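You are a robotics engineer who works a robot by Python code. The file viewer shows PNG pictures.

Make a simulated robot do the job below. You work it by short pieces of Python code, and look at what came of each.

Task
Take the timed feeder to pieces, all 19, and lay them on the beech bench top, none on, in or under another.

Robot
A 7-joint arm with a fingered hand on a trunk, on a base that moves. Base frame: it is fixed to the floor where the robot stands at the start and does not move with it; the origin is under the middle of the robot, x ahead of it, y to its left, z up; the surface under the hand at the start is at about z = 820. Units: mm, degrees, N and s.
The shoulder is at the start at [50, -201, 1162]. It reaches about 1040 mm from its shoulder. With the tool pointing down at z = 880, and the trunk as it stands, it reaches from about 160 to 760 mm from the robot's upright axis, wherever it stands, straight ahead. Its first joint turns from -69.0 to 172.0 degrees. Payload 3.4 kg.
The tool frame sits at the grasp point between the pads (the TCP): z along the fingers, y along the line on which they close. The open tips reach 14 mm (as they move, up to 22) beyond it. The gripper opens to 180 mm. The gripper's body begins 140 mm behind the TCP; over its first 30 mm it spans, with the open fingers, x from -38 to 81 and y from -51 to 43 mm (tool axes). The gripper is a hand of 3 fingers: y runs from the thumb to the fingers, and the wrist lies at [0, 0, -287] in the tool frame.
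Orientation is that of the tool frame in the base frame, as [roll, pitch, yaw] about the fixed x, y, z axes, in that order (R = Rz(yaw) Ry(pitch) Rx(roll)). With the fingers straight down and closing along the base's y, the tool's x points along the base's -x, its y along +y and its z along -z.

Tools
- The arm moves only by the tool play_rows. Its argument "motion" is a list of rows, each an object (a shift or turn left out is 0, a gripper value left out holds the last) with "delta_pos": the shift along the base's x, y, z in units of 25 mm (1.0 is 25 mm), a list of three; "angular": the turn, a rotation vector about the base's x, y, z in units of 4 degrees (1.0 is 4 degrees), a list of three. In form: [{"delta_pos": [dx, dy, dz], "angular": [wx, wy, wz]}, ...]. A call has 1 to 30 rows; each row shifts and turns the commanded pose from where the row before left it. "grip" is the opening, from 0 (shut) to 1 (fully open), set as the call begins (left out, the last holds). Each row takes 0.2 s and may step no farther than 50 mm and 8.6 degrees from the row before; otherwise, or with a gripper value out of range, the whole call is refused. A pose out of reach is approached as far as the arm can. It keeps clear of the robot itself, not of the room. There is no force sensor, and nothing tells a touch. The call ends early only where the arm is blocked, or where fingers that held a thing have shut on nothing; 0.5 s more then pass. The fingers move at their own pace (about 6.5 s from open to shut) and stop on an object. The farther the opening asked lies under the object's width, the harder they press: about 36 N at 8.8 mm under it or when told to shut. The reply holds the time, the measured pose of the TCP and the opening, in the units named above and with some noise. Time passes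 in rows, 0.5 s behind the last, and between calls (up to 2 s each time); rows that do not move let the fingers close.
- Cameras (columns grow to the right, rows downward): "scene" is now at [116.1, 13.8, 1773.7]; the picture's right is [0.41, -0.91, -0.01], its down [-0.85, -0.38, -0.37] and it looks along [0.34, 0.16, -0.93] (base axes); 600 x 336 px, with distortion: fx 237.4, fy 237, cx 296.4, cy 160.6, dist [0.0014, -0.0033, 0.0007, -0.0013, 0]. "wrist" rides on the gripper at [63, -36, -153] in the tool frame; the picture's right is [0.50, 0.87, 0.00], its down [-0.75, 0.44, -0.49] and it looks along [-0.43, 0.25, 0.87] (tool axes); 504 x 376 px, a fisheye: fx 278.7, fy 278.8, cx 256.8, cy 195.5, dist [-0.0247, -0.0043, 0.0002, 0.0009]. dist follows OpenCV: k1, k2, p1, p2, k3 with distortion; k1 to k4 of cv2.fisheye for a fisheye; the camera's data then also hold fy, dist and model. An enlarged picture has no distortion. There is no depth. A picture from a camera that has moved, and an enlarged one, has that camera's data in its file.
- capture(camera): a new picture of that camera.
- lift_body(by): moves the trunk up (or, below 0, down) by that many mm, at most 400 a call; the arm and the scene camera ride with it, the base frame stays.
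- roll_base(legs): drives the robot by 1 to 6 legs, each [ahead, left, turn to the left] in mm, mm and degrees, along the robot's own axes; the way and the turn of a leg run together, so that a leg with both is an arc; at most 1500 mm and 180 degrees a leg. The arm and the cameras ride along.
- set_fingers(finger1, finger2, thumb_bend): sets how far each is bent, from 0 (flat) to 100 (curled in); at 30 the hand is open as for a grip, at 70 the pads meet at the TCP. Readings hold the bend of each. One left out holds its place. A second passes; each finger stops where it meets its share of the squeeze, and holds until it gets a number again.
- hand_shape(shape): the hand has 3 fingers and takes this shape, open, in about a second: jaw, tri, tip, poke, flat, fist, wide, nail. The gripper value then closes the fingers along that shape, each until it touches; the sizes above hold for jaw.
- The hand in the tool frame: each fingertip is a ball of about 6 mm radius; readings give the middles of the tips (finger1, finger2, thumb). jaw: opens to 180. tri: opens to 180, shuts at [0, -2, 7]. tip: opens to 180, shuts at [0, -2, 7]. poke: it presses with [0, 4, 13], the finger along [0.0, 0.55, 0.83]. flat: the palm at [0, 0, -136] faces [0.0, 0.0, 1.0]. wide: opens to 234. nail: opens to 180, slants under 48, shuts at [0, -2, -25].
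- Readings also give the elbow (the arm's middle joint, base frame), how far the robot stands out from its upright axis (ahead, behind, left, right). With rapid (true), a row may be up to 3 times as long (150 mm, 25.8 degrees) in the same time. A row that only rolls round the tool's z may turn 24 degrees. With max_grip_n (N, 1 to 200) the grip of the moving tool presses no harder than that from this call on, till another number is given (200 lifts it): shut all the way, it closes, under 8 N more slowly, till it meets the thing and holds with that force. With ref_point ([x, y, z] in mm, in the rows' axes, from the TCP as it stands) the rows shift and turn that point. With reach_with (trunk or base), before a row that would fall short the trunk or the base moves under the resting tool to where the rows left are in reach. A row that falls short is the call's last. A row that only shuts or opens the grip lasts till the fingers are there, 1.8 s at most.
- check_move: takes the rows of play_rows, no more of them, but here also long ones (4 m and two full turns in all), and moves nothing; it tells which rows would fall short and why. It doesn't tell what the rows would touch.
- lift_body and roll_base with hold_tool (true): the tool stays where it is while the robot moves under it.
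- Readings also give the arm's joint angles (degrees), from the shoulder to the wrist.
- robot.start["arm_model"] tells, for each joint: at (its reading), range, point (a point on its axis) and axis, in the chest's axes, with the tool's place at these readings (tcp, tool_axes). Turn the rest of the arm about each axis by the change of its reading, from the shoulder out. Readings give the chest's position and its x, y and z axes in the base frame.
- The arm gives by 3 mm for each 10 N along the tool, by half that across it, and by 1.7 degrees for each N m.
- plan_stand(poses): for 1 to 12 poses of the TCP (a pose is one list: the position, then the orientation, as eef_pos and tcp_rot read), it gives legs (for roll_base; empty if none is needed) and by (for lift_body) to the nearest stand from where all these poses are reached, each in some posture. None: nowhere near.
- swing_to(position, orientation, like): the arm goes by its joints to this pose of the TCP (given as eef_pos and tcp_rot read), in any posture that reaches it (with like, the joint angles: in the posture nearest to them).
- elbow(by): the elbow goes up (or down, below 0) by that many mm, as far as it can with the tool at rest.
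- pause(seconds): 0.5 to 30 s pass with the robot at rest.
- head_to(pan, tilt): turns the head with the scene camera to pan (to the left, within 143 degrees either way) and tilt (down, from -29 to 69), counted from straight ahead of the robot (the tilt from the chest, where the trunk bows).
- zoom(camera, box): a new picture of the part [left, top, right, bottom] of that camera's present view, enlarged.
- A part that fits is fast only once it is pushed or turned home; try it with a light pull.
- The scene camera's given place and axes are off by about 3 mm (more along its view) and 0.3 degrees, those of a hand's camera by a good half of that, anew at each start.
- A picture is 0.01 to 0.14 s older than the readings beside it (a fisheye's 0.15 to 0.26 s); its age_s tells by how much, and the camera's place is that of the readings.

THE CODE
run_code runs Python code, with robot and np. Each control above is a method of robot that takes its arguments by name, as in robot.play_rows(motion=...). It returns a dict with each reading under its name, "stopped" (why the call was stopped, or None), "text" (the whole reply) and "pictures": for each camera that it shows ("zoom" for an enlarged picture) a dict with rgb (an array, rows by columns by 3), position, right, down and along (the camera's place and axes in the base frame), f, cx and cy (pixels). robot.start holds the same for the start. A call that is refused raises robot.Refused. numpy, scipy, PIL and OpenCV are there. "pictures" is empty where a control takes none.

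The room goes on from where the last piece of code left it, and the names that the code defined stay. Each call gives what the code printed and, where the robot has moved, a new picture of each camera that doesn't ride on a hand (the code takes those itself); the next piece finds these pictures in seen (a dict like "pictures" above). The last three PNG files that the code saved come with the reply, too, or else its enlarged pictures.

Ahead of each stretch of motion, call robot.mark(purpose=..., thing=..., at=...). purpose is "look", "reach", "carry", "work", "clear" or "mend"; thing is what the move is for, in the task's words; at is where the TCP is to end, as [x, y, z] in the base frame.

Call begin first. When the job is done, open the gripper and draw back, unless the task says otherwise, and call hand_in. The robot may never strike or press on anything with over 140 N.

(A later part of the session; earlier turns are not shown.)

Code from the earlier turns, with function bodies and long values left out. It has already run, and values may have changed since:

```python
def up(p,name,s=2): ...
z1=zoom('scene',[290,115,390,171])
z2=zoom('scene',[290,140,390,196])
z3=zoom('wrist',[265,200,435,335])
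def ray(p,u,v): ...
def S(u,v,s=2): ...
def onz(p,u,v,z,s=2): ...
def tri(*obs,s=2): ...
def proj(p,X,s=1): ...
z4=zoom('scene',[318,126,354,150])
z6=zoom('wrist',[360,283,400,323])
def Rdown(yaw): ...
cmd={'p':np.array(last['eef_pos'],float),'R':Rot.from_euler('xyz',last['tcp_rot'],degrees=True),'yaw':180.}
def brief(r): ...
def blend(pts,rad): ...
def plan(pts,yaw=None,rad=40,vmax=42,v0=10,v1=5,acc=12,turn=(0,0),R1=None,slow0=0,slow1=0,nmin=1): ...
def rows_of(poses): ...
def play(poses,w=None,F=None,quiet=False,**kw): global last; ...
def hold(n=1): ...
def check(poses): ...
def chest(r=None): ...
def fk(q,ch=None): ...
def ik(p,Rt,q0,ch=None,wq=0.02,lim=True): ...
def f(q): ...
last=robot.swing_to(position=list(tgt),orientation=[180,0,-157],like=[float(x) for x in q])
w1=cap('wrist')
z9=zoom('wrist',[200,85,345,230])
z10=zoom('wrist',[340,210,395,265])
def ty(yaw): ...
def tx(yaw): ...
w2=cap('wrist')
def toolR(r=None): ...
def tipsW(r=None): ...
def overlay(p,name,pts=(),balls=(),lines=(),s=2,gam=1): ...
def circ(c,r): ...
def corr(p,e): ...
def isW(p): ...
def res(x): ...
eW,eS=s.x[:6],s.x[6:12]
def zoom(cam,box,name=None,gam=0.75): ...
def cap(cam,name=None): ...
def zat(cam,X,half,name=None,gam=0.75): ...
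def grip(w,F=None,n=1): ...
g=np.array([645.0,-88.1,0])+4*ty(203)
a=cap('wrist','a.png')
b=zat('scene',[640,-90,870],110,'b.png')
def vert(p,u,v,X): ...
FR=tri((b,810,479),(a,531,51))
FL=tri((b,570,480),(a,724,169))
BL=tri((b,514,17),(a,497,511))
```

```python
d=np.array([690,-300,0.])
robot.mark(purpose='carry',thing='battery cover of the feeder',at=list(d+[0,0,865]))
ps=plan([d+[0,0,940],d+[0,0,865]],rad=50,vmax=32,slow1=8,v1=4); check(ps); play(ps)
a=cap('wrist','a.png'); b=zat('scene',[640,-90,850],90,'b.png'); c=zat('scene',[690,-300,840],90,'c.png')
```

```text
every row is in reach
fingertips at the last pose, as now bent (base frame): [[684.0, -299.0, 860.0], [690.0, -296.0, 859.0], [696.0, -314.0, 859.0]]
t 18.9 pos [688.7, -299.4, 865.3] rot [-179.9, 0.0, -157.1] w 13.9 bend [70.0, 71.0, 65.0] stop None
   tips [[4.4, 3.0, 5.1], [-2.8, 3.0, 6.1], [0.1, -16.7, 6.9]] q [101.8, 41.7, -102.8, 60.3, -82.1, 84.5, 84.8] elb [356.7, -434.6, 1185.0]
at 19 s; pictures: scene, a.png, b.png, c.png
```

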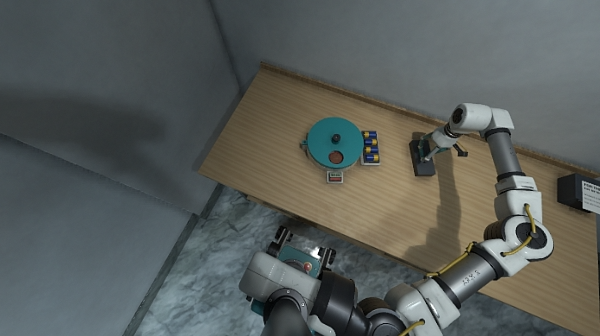

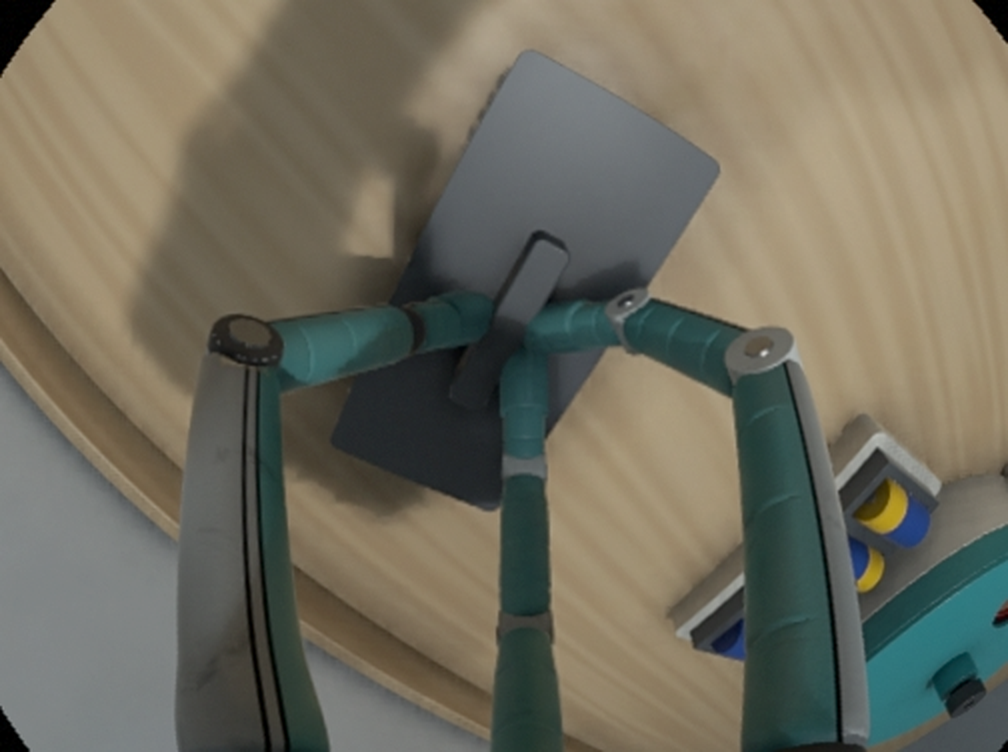

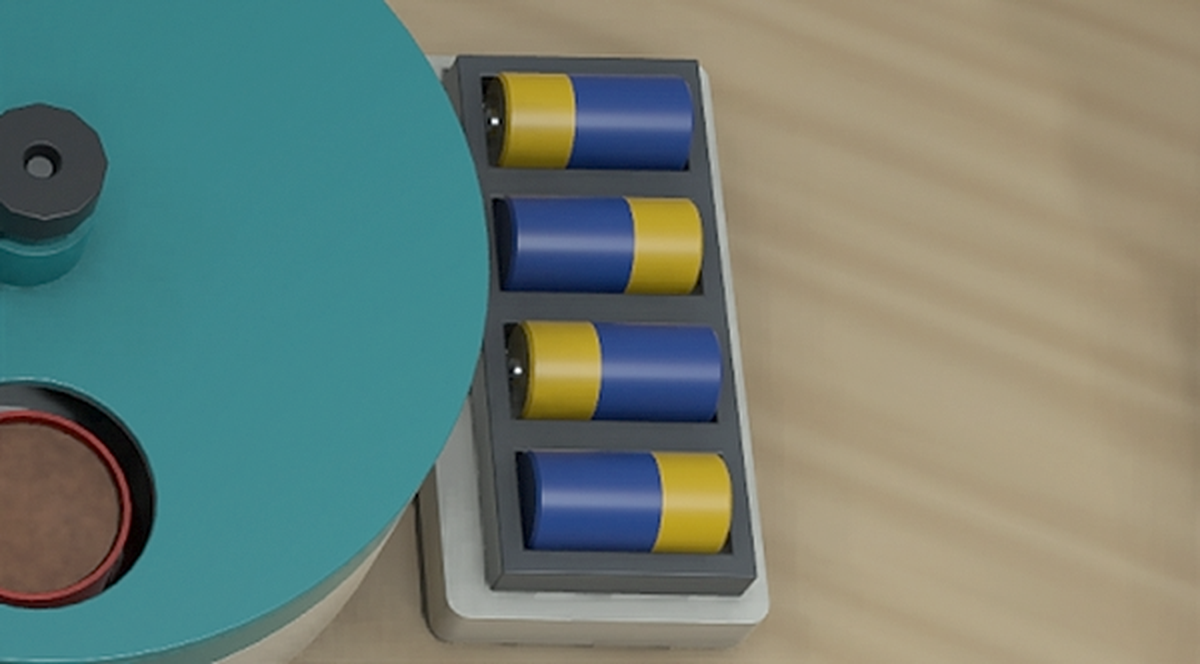

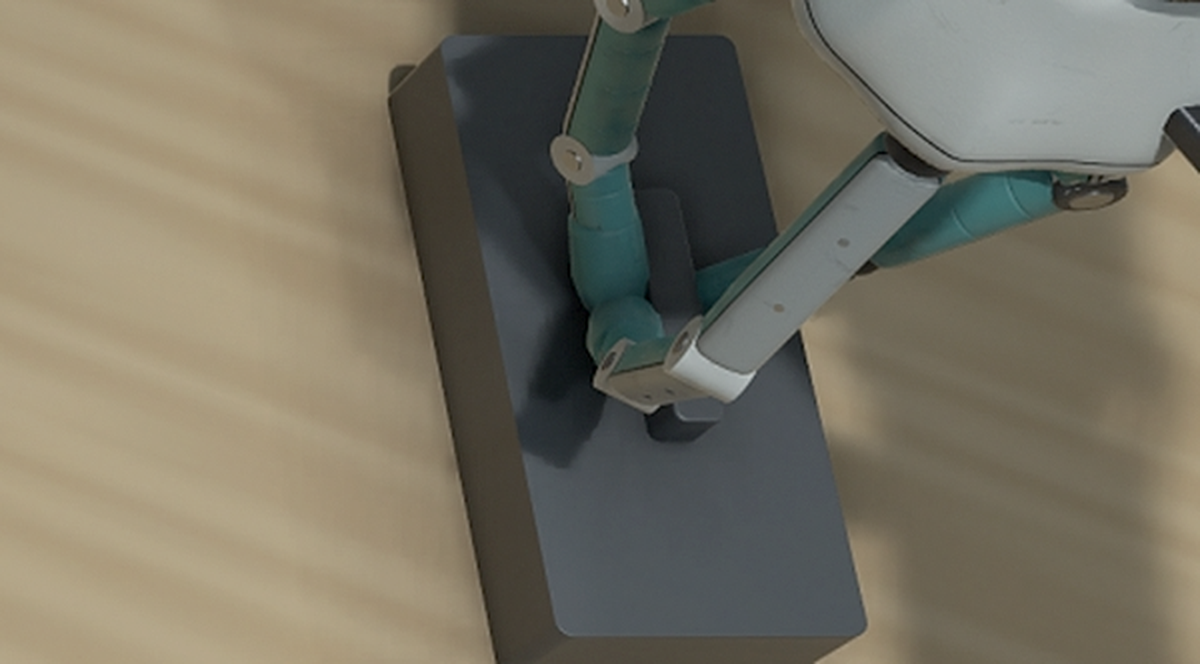

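```python
zb=b
Z10=corr(z10,eW);Z6=corr(z6,eW);Z4=corr(z4,eS);Z1=corr(z1,eS);Z2=corr(z2,eS);Z3=corr(z3,eW);Z9=corr(z9,eW);W2=corr(w2,eW);W1=corr(w1,eW)
C=np.array([584.2,55.6,0])
L=[circ(C+[0,0,927.7],15),circ(C+[0,0,913.5],15),circ(C+[0,0,909],16),circ(C+[0,0,889],16)]
overlay(Z10,'a.png',lines=L,gam=.6)
L2=[circ(C+[0,0,889],107),circ(C+[0,0,869],107),circ(C+[0,0,820],107)]
overlay(Z3,'b.png',lines=L+L2,gam=.6)
overlay(Z1,'c.png',lines=L+L2,gam=.6)
def onplane(p,u,v,X,n):
    o,d=ray(p,*S(u,v)); return o+d*((X-o)@n)/(d@n)
for p,P0,pts in [(W2,np.array([640.8,-83.4,925.1]),[(447,305),(392,318),(226,345)]),(W1,np.array([610.4,-149.9,1029.8]),[(250,202),(222,238),(150,335)]),(a,np.array([688.7,-299.4,865.3]),[(470,315),(416,329),(246,348)])]:
    print([(round(float((onplane(p,u,v,P0,tx(202.7))-P0)@ty(202.7))),round(float((onplane(p,u,v,P0,tx(202.7))-P0)[2]))) for u,v in pts])
```

```text
[(-26, -4), (-39, 22), (-66, 66)]
[(-96, -4), (-88, 27), (-78, 76)]
[(-18, -4), (-32, 23), (-61, 65)]
at 19 s; pictures: a.png, b.png, c.png
```

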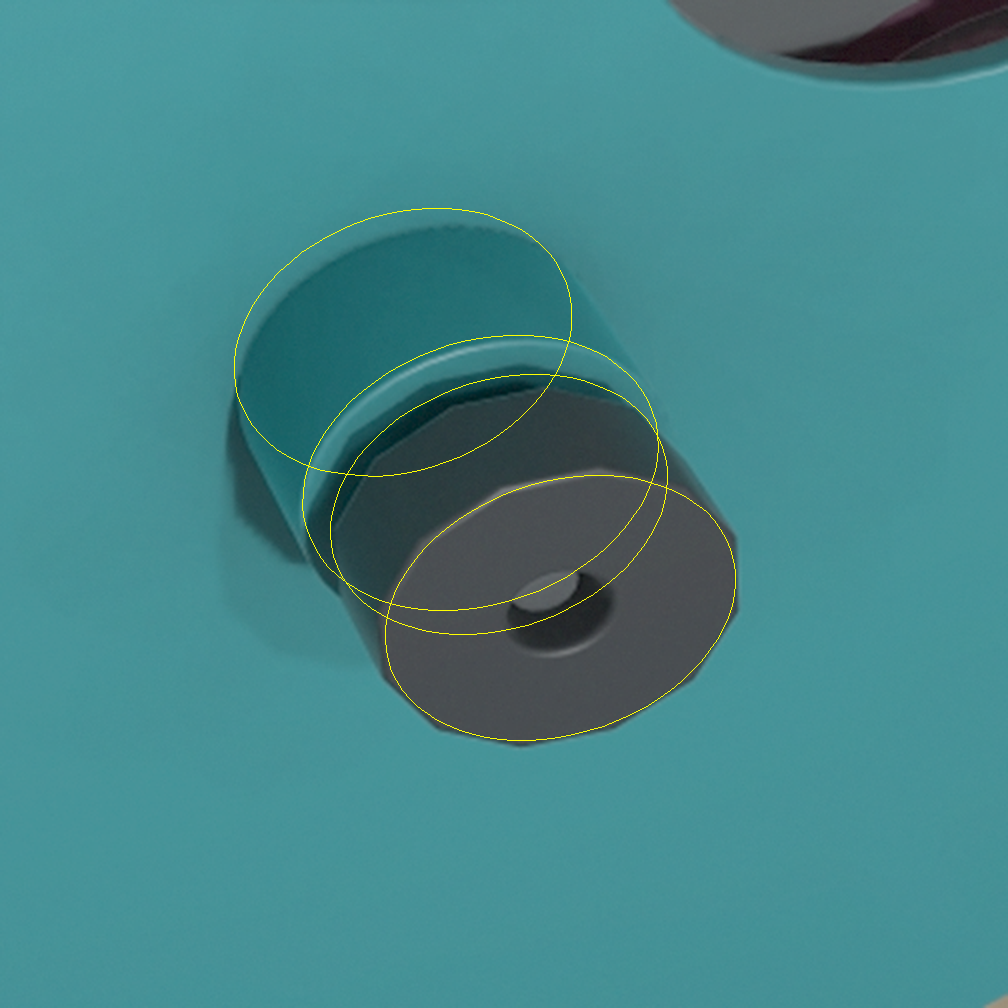

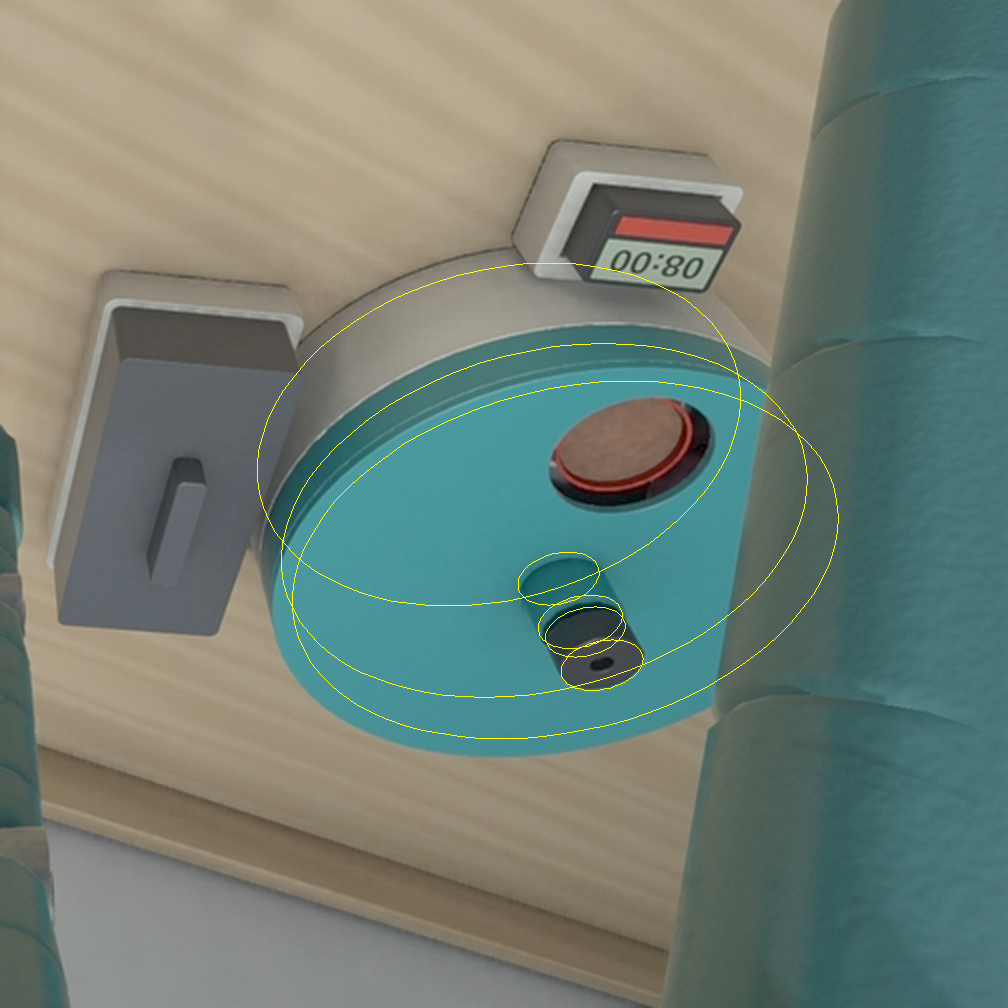

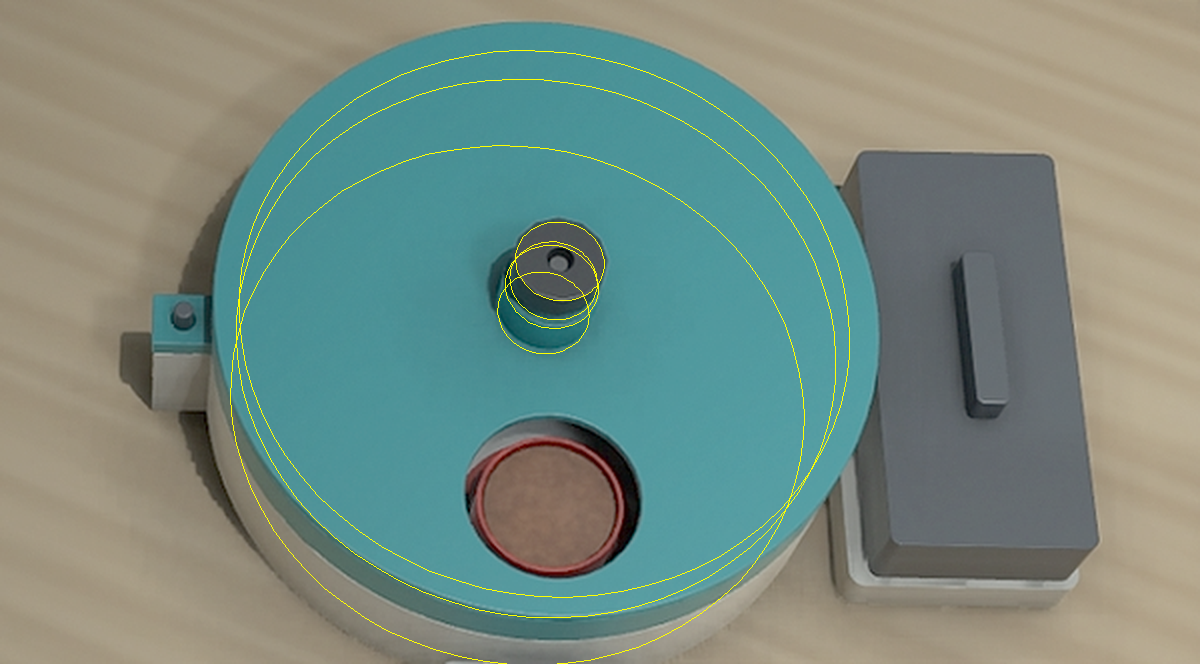

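```python
k1=zoom('wrist',[462,324,498,360],'a.png',gam=.5)
k2=zoom('wrist',[400,200,490,305],'b.png')
k3=zoom('wrist',[325,275,385,340],'c.png')
```

```text
at 19 s; pictures: a.png, b.png, c.png
```

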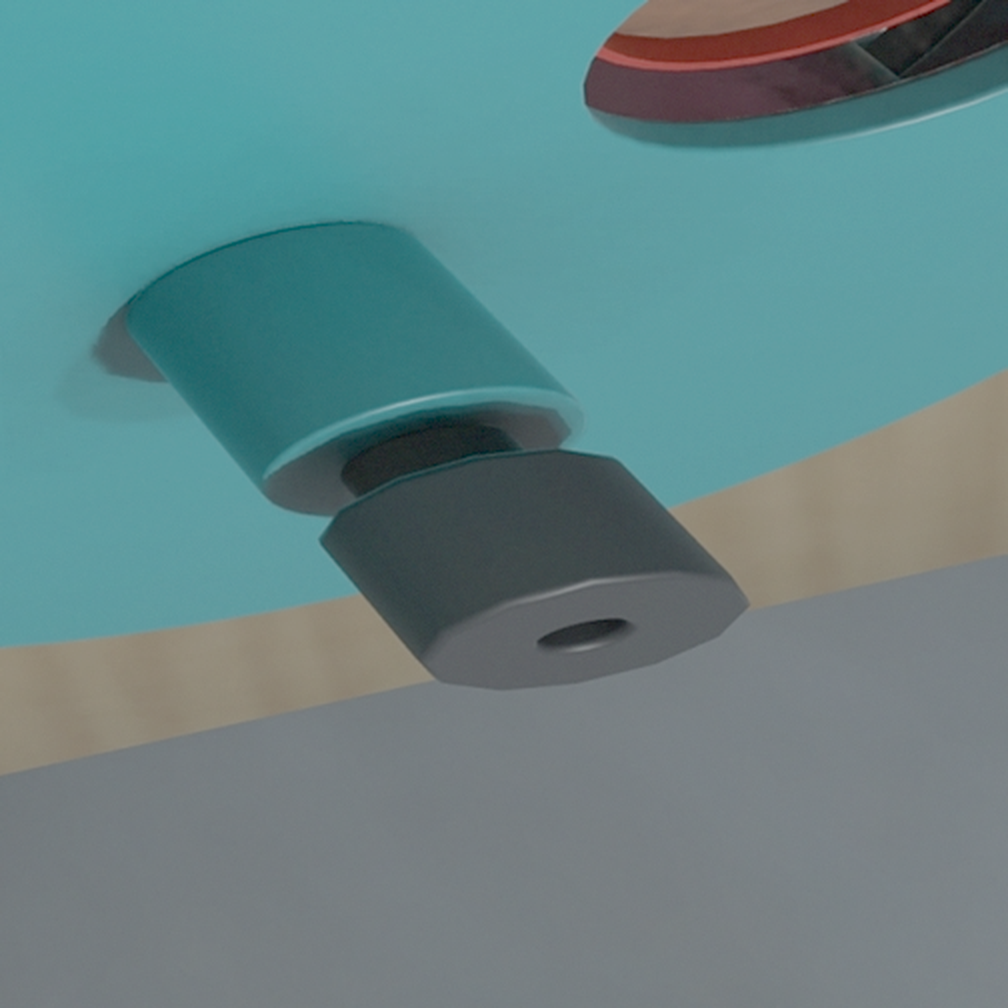

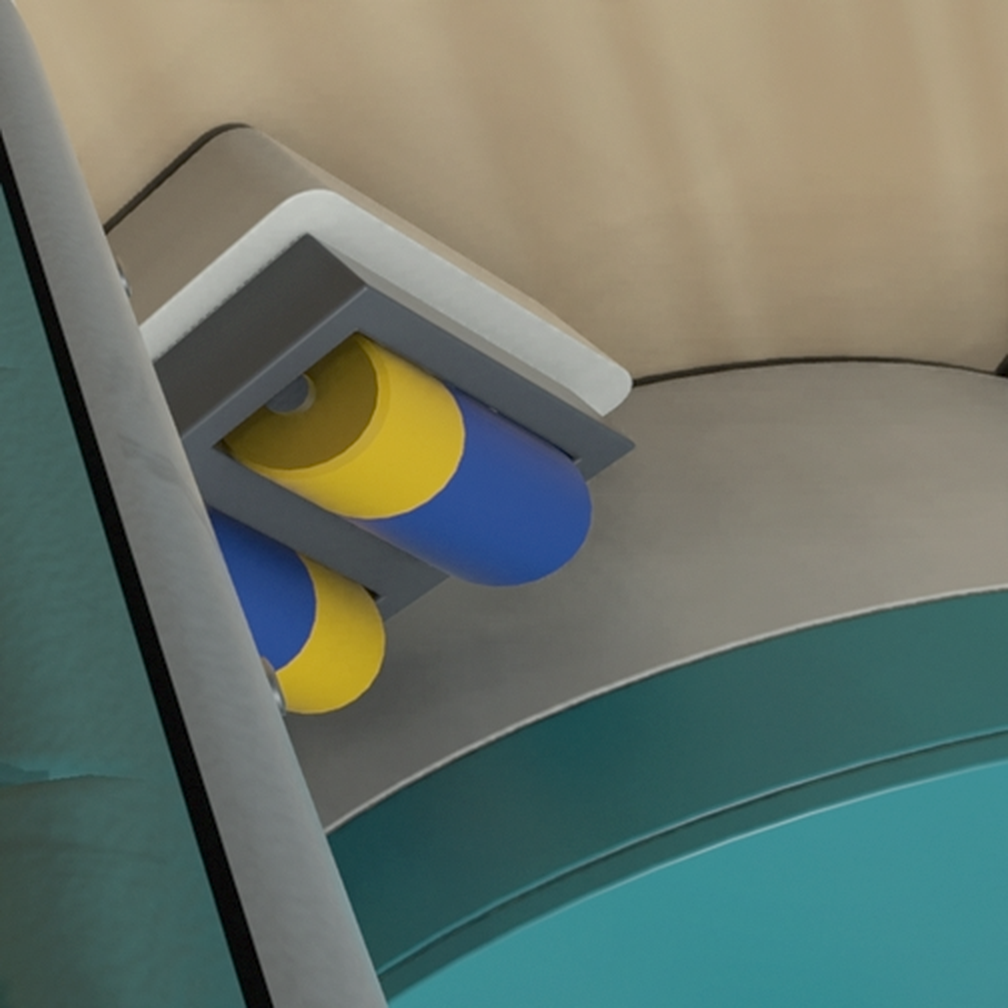

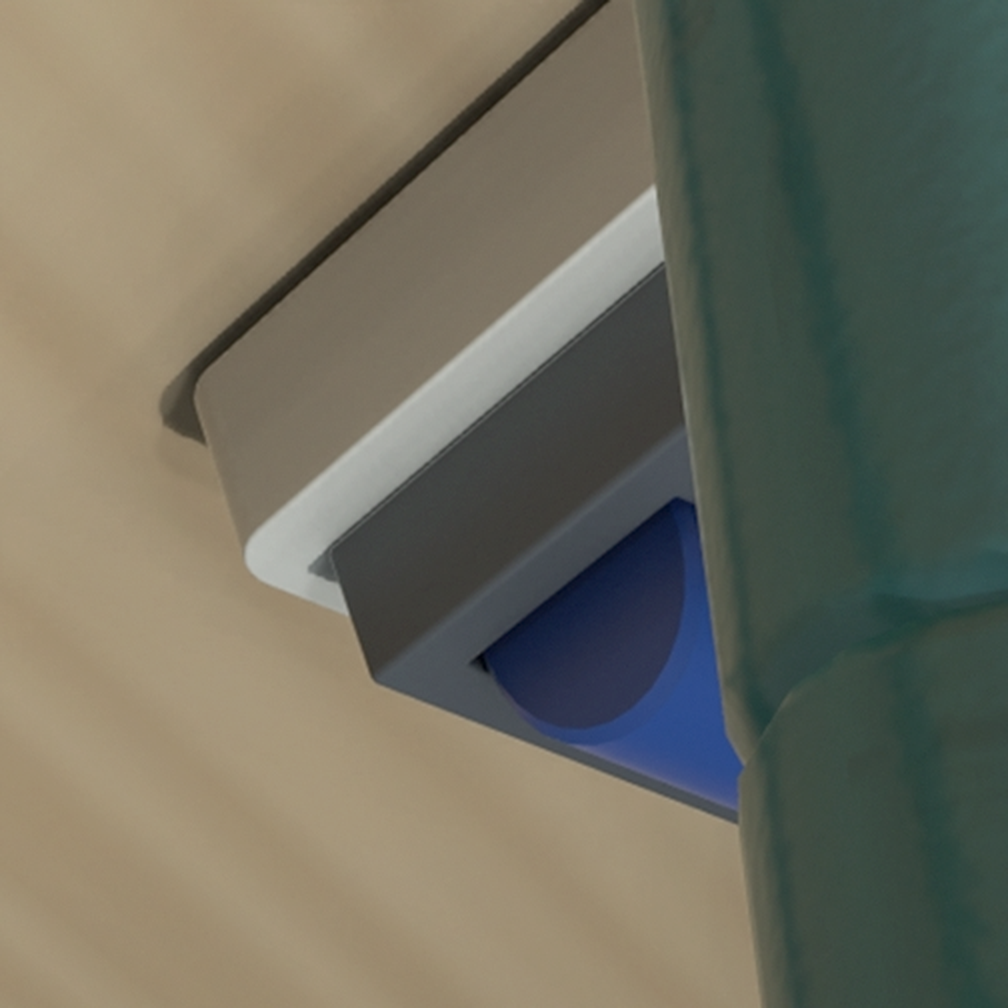

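```python
print(tri((k1,583,634),(Z10,561,610),(Z6,533,597)))
for uv in [(598,470),(522,745),(737,541),(381,612)]:
    X=onz(Z10,*uv,927.7)-C; print(np.degrees(np.arctan2(X[1],X[0]))%30,np.hypot(*X[:2]))
print(ik(C+[0,0,928],Rdown(158),np.array(last['joint angles'])))
robot.mark(purpose='clear',thing='battery cover of the feeder',at=list(d+[0,0,900]))
play(hold(3),w=34,quiet=True)
brief(last)
```

```text
(array([584.1,  57.4, 925.1]), [1.6, 0.6, 1.2])
23.389758602962402 15.591971362030561
23.061671767313456 15.550628978909021
22.531267616735676 15.726412778257888
23.149698799140168 15.644217910291381
(array([ 109. ,   13.8, -102.6,   73.8,  -75.2,   84.7,  169.8]), np.float64(0.011201484826228373))
t 21.0 pos [689.8, -298.9, 866.6] rot [-179.9, 0.1, -157.1] w 33.6 bend [62.0, 62.0, 63.0] stop None
   tips [[21.5, 12.5, 7.5], [-21.4, 12.4, 7.5], [-0.1, -24.2, 8.3]] q [101.8, 41.6, -102.8, 60.1, -82.1, 84.5, 84.8] elb [359.9, -434.6, 1187.5]
at 21 s; pictures: scene
```

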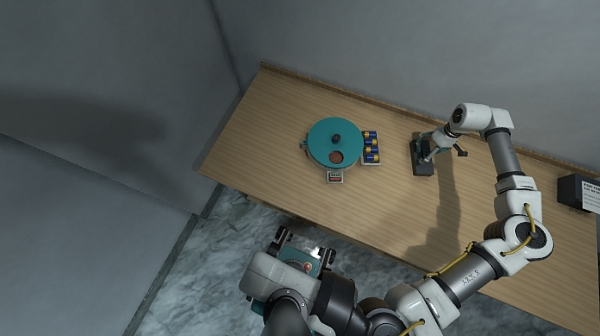

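```python
robot.mark(purpose='reach',thing='thumb nut of the feeder',at=list(C+[0,0,928]))
ps=plan([d+[0,0,985],C+[0,0,990],C+[0,0,955]],yaw=188,rad=[60,30],turn=(30,10),slow0=15); check(ps); play(ps,w=46)
a=zat('wrist',C+[0,0,925],45,'a.png'); b=zat('scene',C+[0,0,925],60,'b.png')
overlay(a,'a.png',lines=[circ(C+[0,0,927.7],15.5)],gam=.7)
```

```text
every row is in reach
fingertips at the last pose, as now bent (base frame): [[560.0, 64.0, 948.0], [603.0, 70.0, 947.0], [587.0, 32.0, 947.0]]
t 24.8 pos [583.2, 56.1, 953.7] rot [180.0, -0.2, -171.9] w 46.5 bend [60.0, 59.0, 60.0] stop None
   tips [[26.5, 15.8, 7.0], [-26.3, 15.4, 8.2], [-0.4, -29.4, 7.0]] q [110.0, 13.6, -99.7, 73.1, -75.1, 88.3, 140.1] elb [423.4, -260.6, 1246.0]
at 25 s; pictures: scene, b.png, a.png
```

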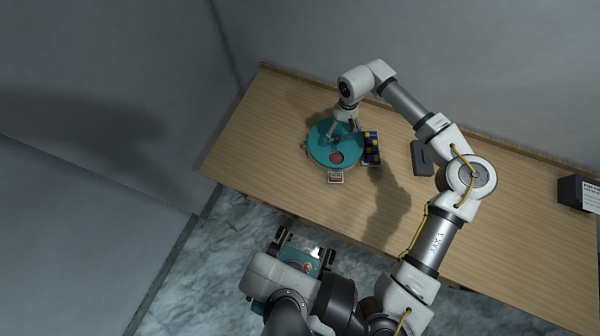

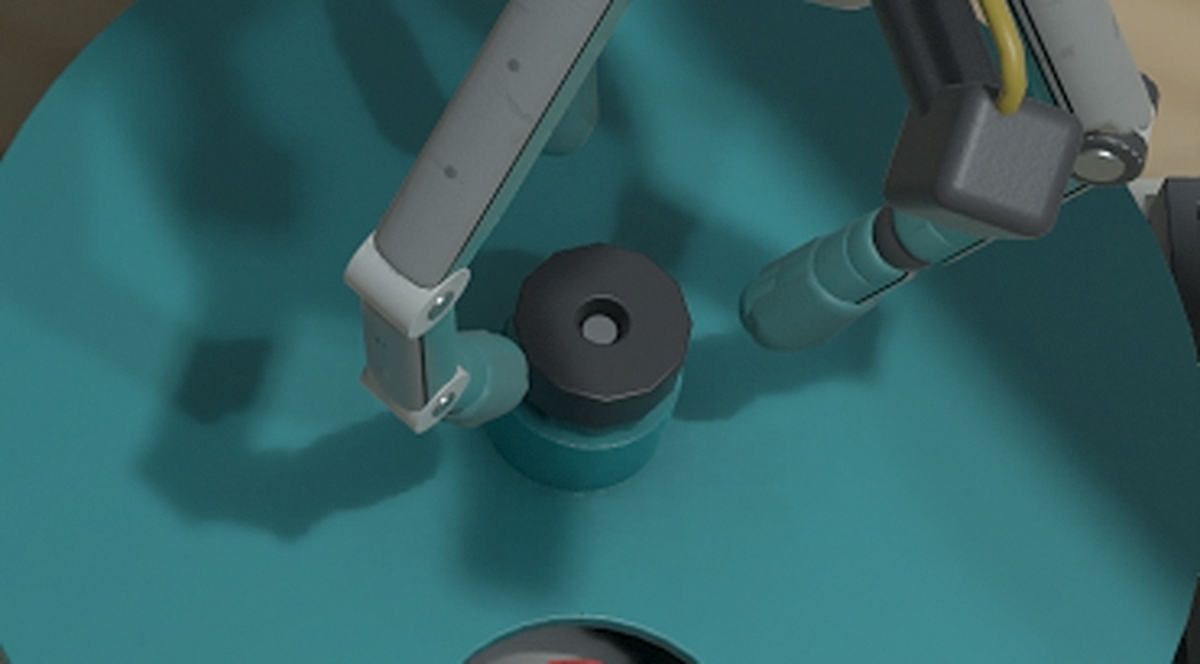

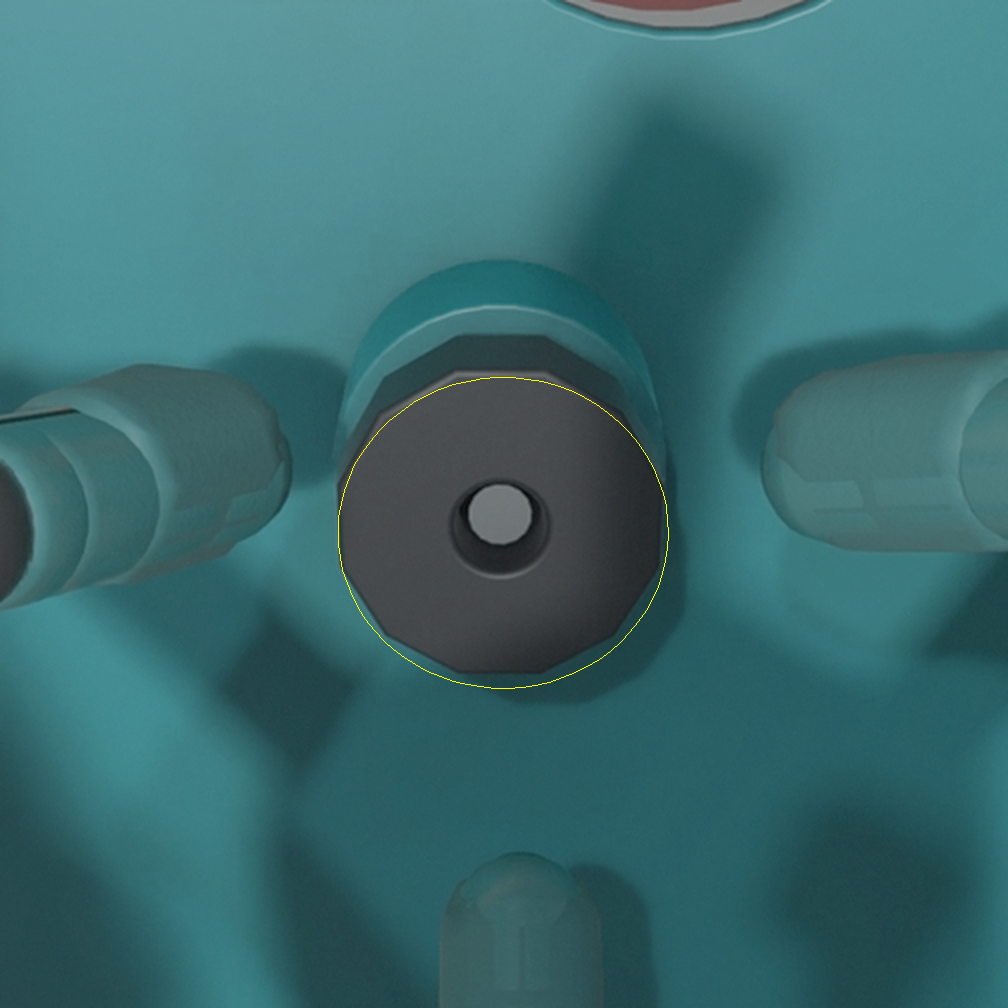

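```python
print(tri((k1,583,634),(Z10,561,610),(Z6,533,597),(a,500,528),(b,604,319)))
C=np.array([584.2,55.7,0])
play(plan([C+[0,0,927.5]]))
grip(0,F=12)
a0=zat('wrist',C+[0,0,925],35,'a.png')
robot.mark(purpose='work',thing='thumb nut of the feeder',at=list(C+[0,0,931.5]))
play(plan([C+[0,0,931.5]],vmax=2,v0=2,v1=2))
a=zat('wrist',C+[0,0,929],35,'b.png'); b=zat('scene',C+[0,0,925],60,'c.png')
```

```text
(array([584.4,  55.7, 926.3]), [2.2, 1.0, 0.7, 0.7, 1.8])
t 25.9 pos [582.7, 55.3, 928.0] rot [180.0, -0.2, -171.9] w 46.5 bend [60.0, 59.0, 60.0] stop None
   tips [[26.5, 15.8, 7.0], [-26.3, 15.4, 8.2], [-0.4, -29.4, 7.0]] q [108.0, 13.9, -100.6, 74.1, -76.6, 86.2, 140.6] elb [424.7, -263.1, 1234.4]
t 27.7 pos [583.4, 56.2, 928.1] rot [180.0, -0.1, -171.9] w 28.4 bend [65.0, 65.0, 63.0] stop None
   tips [[15.8, 9.5, 7.0], [-15.6, 9.1, 7.0], [-0.4, -20.4, 7.7]] q [108.0, 13.8, -100.6, 74.0, -76.7, 86.1, 140.6] elb [426.3, -264.5, 1236.0]
t 28.6 pos [584.0, 55.5, 927.3] rot [180.0, -0.2, -171.9] w 28.5 bend [65.0, 65.0, 63.0] stop None
   tips [[15.8, 9.5, 7.0], [-16.6, 10.0, 6.1], [-0.1, -20.1, 7.2]] q [108.1, 14.0, -100.6, 74.2, -76.6, 86.3, 140.6] elb [424.4, -263.7, 1238.0]
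at 29 s; pictures: scene, a.png, b.png, c.png
```

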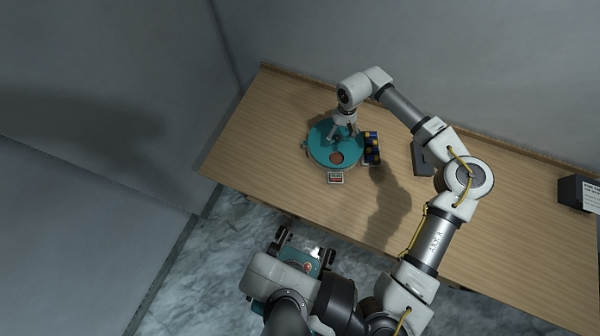

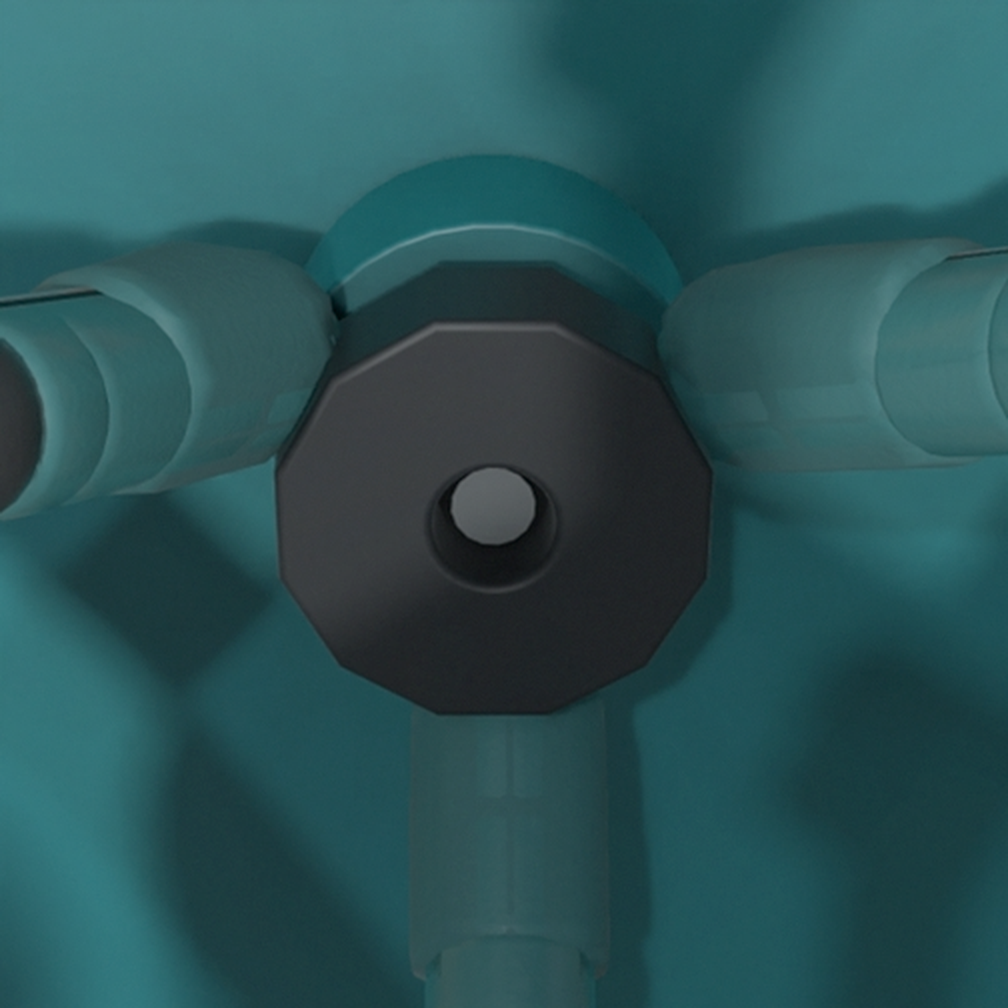

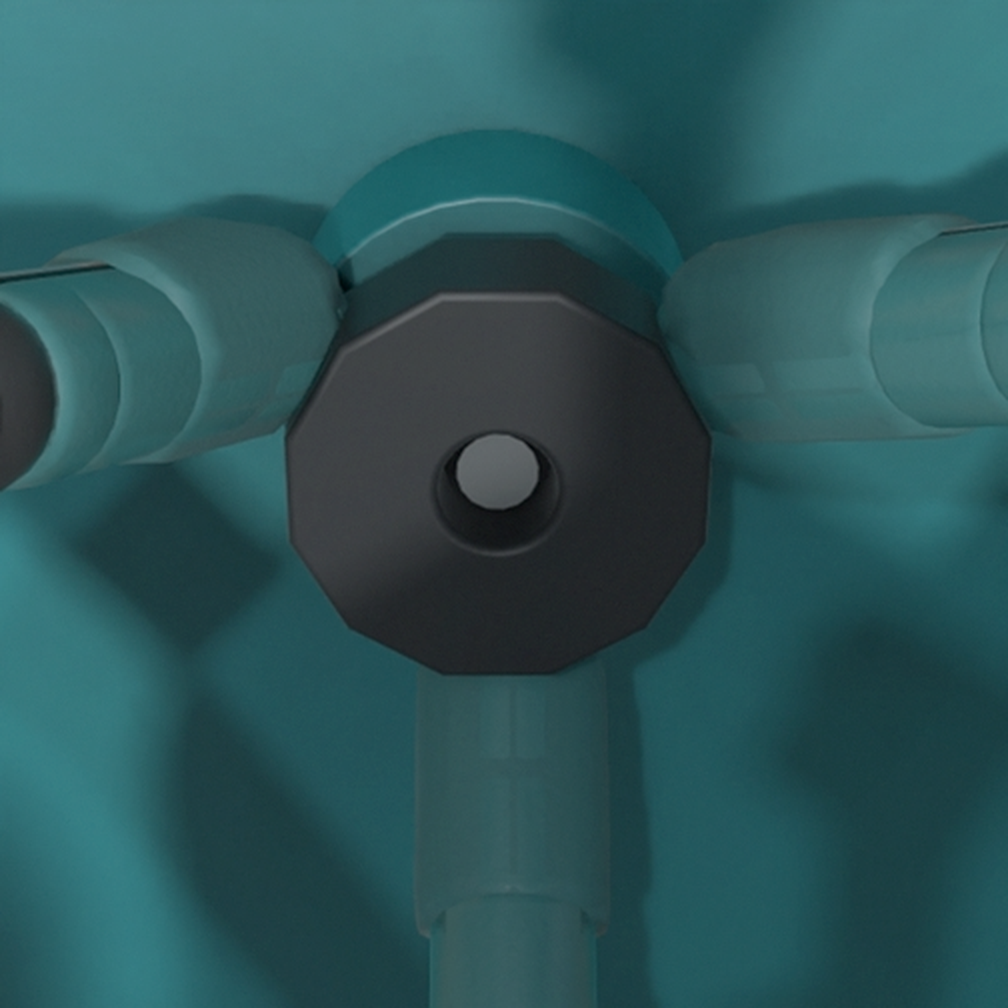

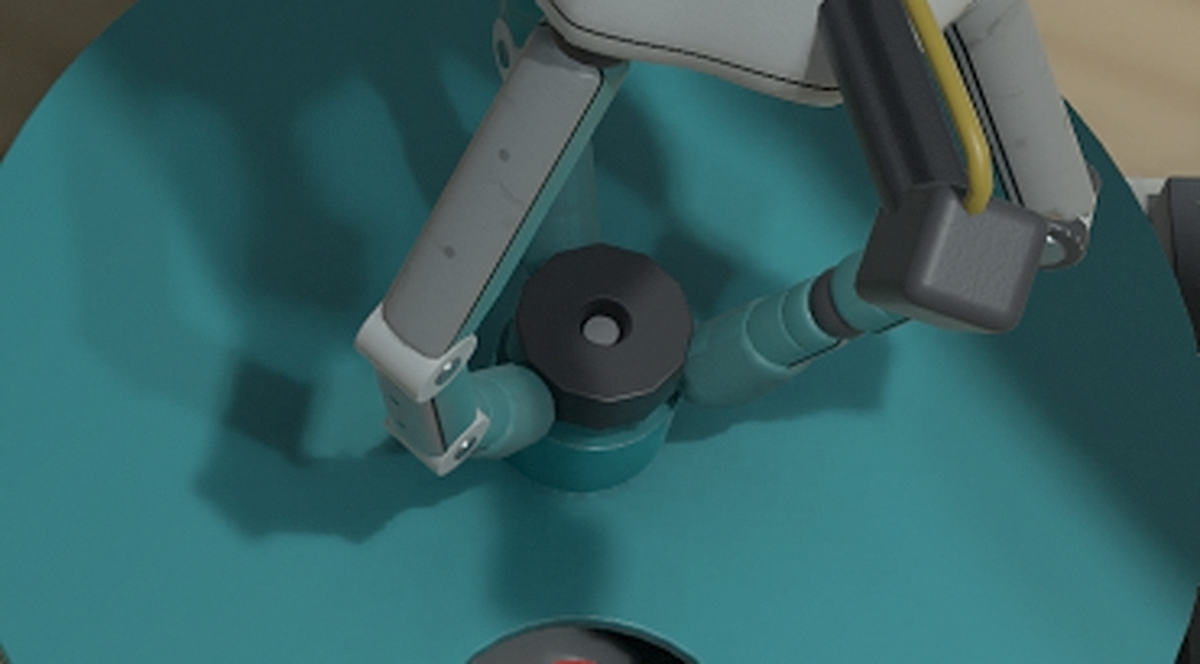

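```python
def twist(dyaw,z1,step=8):
    n=int(np.ceil(abs(dyaw)/step));p0=cmd['p'].copy();y0=cmd['yaw']
    return [(np.array([p0[0],p0[1],p0[2]+(z1-p0[2])*k/n]),Rdown(y0+dyaw*k/n),y0+dyaw*k/n) for k in range(1,n+1)]
ps=twist(120,931.5,step=12); check(ps); play(ps,F=20)
a=zat('wrist',C+[0,0,925],35,'a.png'); b=zat('scene',C+[0,0,925],60,'b.png')
```

```text
every row is in reach
fingertips at the last pose, as now bent (base frame): [[586.0, 37.0, 924.0], [566.0, 62.0, 924.0], [600.0, 68.0, 924.0]]
t 31.5 pos [583.9, 55.1, 927.7] rot [179.7, 0.2, -51.8] w 28.5 bend [64.0, 65.0, 63.0] stop None
   tips [[16.2, 11.8, 6.9], [-14.6, 10.7, 6.8], [-0.4, -19.0, 6.0]] q [104.5, 14.2, -95.1, 73.8, -81.1, 89.8, 21.0] elb [427.1, -264.1, 1216.9]
at 31 s; pictures: scene, a.png, b.png
```

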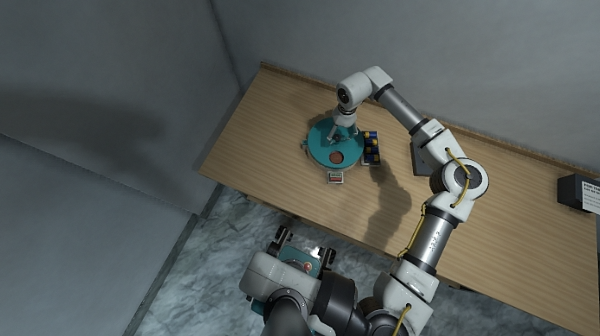

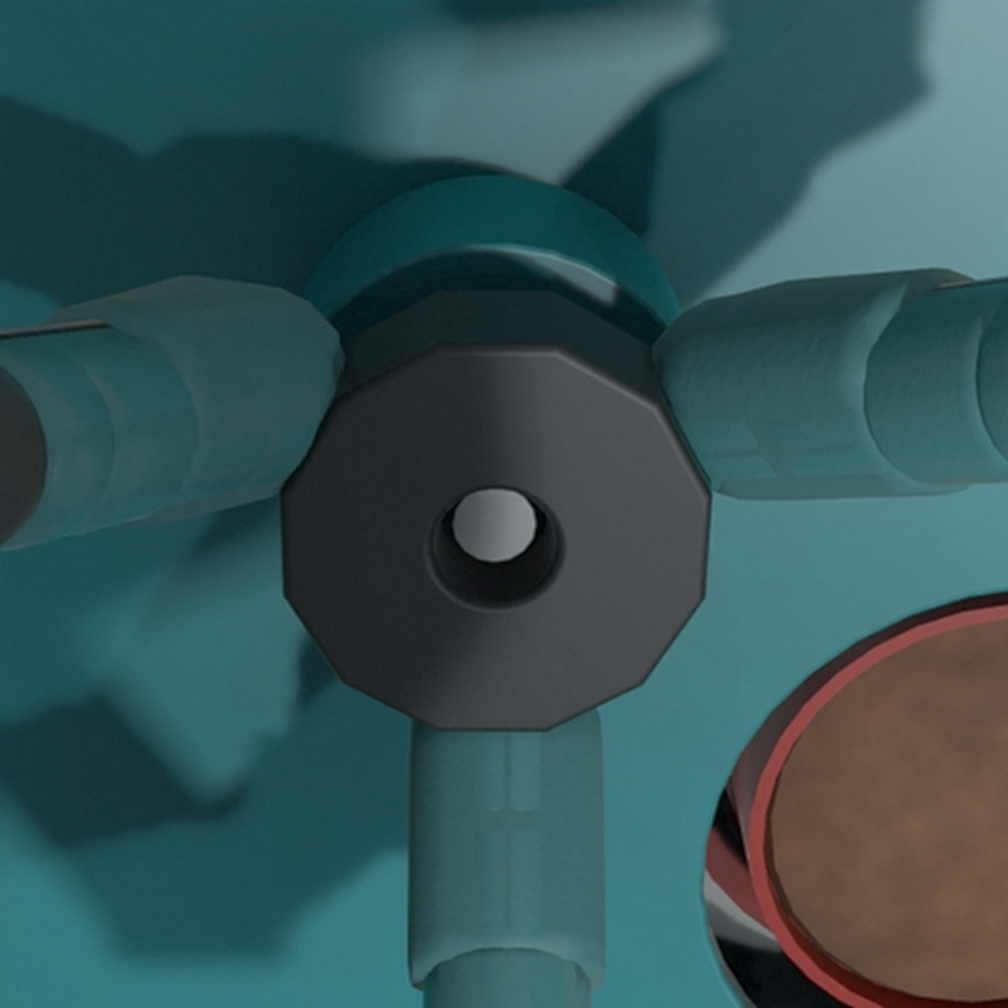

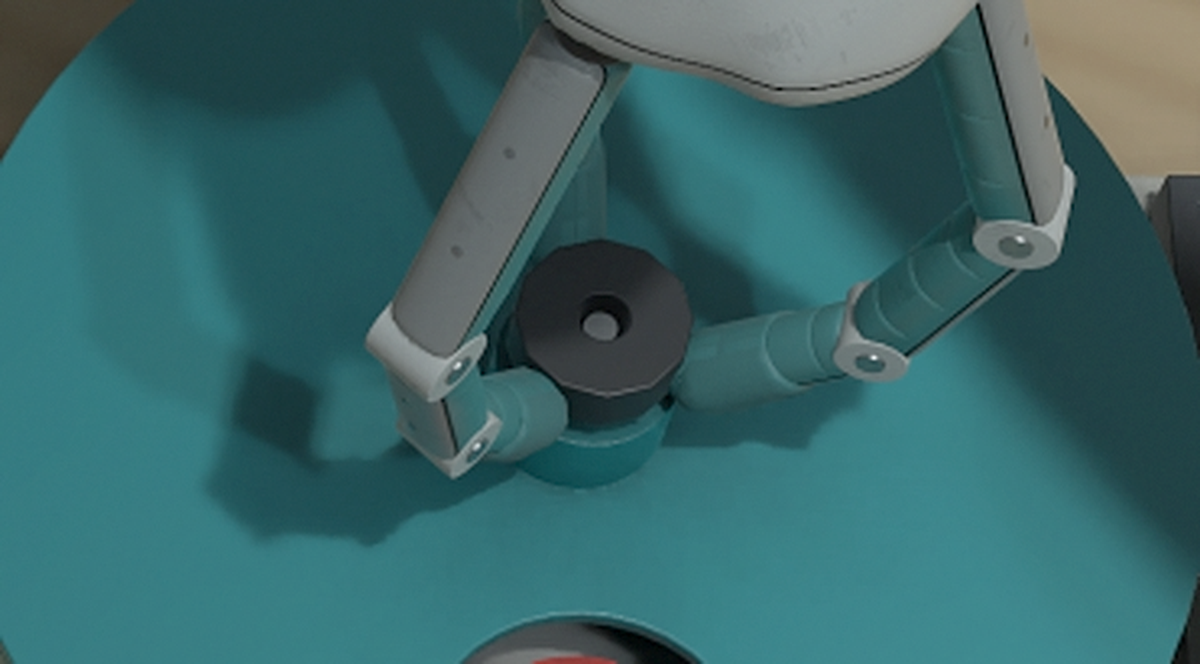

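```python
a1=a
ps=twist(180,932,step=20); check(ps); play(ps)
a=zat('wrist',C+[0,0,925],35,'a.png'); b=zat('scene',C+[0,0,925],60,'b.png')
```

```text
every row is in reach
fingertips at the last pose, as now bent (base frame): [[583.0, 75.0, 925.0], [601.0, 50.0, 925.0], [569.0, 44.0, 926.0]]
t 33.9 pos [583.7, 55.4, 928.8] rot [-179.9, 0.0, 127.9] w 28.0 bend [65.0, 65.0, 63.0] stop None
   tips [[14.9, 10.5, 7.6], [-14.6, 10.7, 6.8], [0.4, -19.9, 5.5]] q [100.7, 14.3, -88.7, 74.0, -86.5, 93.7, -158.0] elb [430.4, -263.3, 1195.2]
at 34 s; pictures: scene, a.png, b.png
```

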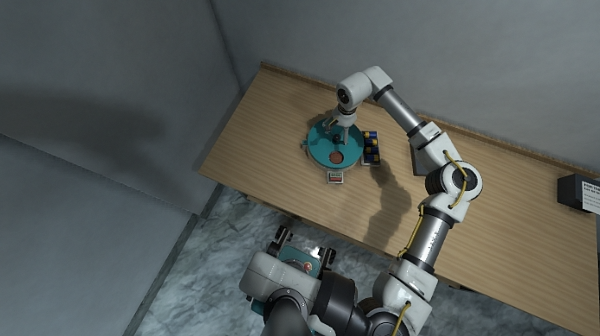

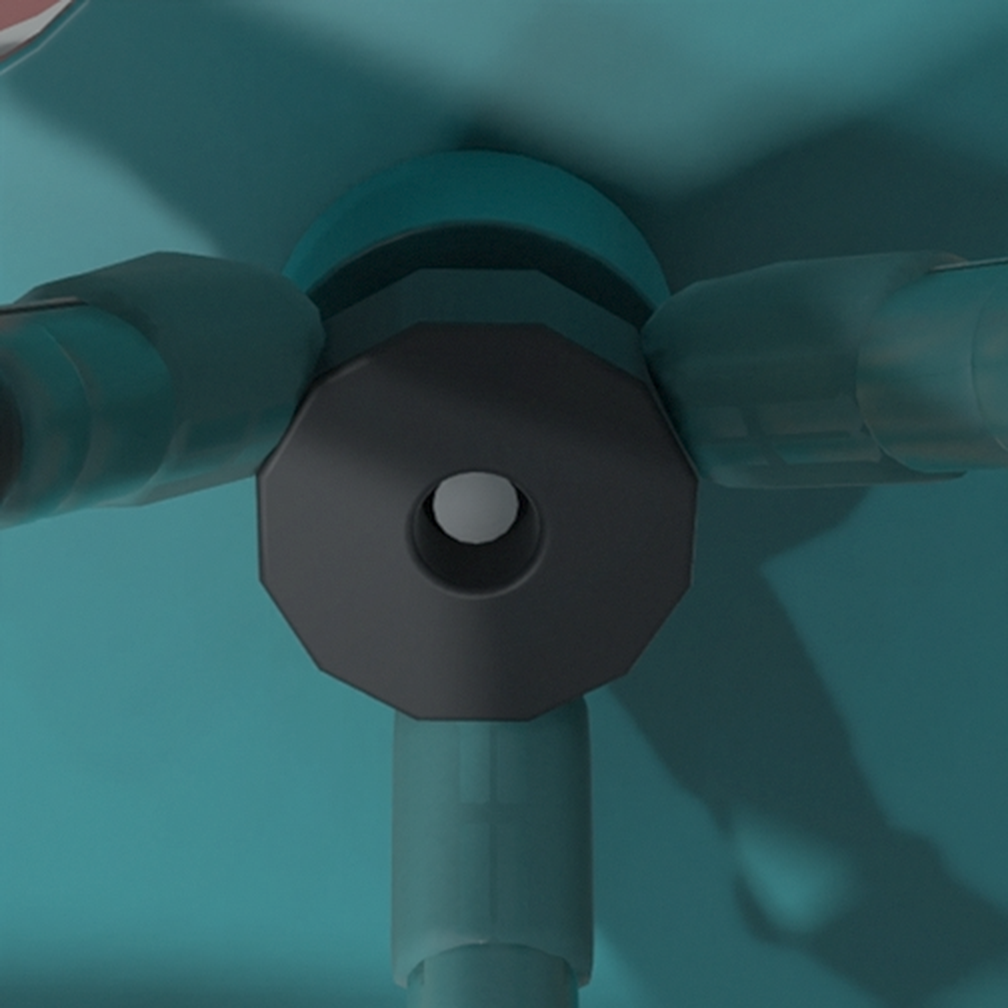

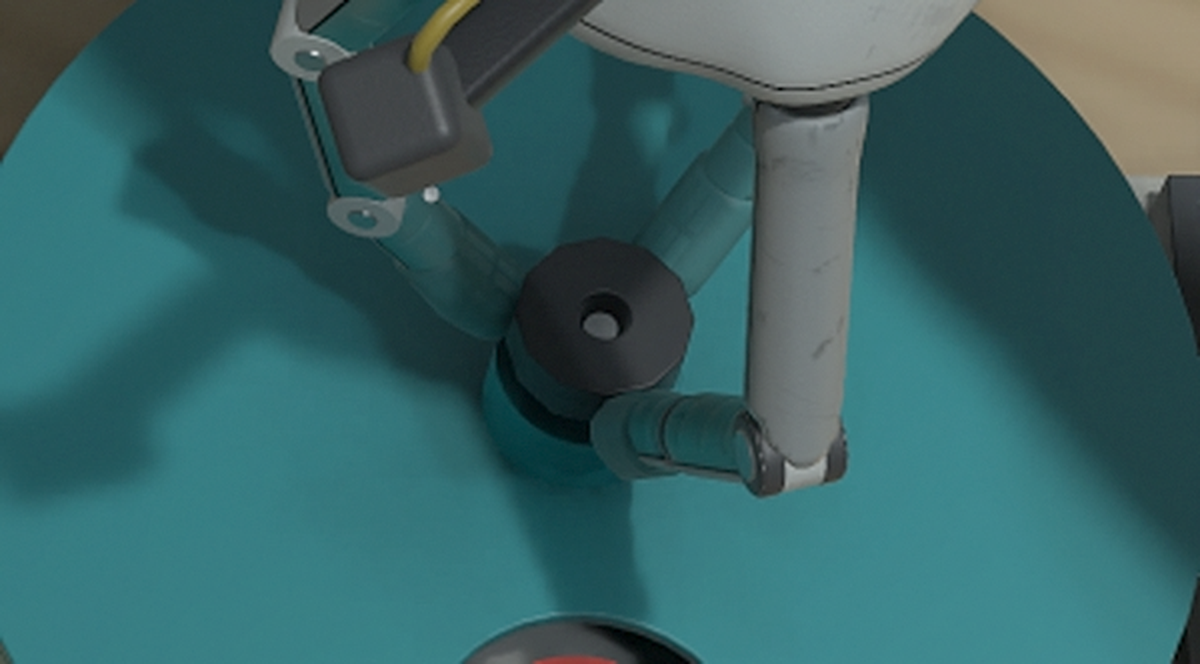

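```python
zg=928.6; turned=300
def stroke(back,fwd):
    global zg,turned
    play([(np.array([C[0],C[1],zg]),cmd['R'],cmd['yaw'])],w=42,quiet=True)
    w_open=last['grip_width']
    play(twist(-back,zg,step=23.6),quiet=True)
    play(hold(1),w=0,F=18,quiet=True); z0=last['eef_pos'][2]
    zg+=1.25*fwd/360; turned+=fwd
    play(twist(fwd,zg+3,step=22),quiet=True)
    print(turned,'open',w_open,'z0',z0,'z',last['eef_pos'][2],'cmd',round(cmd['p'][2],1),'w',last['grip_width'],last['joint angles'],last['time_s'])
    return last['eef_pos'][2]>cmd['p'][2]-1.2
robot.mark(purpose='work',thing='thumb nut of the feeder',at=list(C+[0,0,933]))
free=stroke(300,306)
a=zat('wrist',C+[0,0,925],35,'a.png')
if not free:
    free=stroke(330,330)
    a=zat('wrist',C+[0,0,925],35,'b.png')
print(free)
```

```text
606 open 43.1 z0 928.0 z 929.4 cmd 932.7 w 29.3 [100.7, 14.5, -88.5, 74.2, -86.4, 93.8, -164.1] 43.9
936 open 42.1 z0 928.8 z 930.9 cmd 933.8 w 26.0 [100.7, 14.0, -88.3, 73.7, -86.7, 94.4, -164.3] 55.1
False
at 55 s; pictures: scene, a.png, b.png
```

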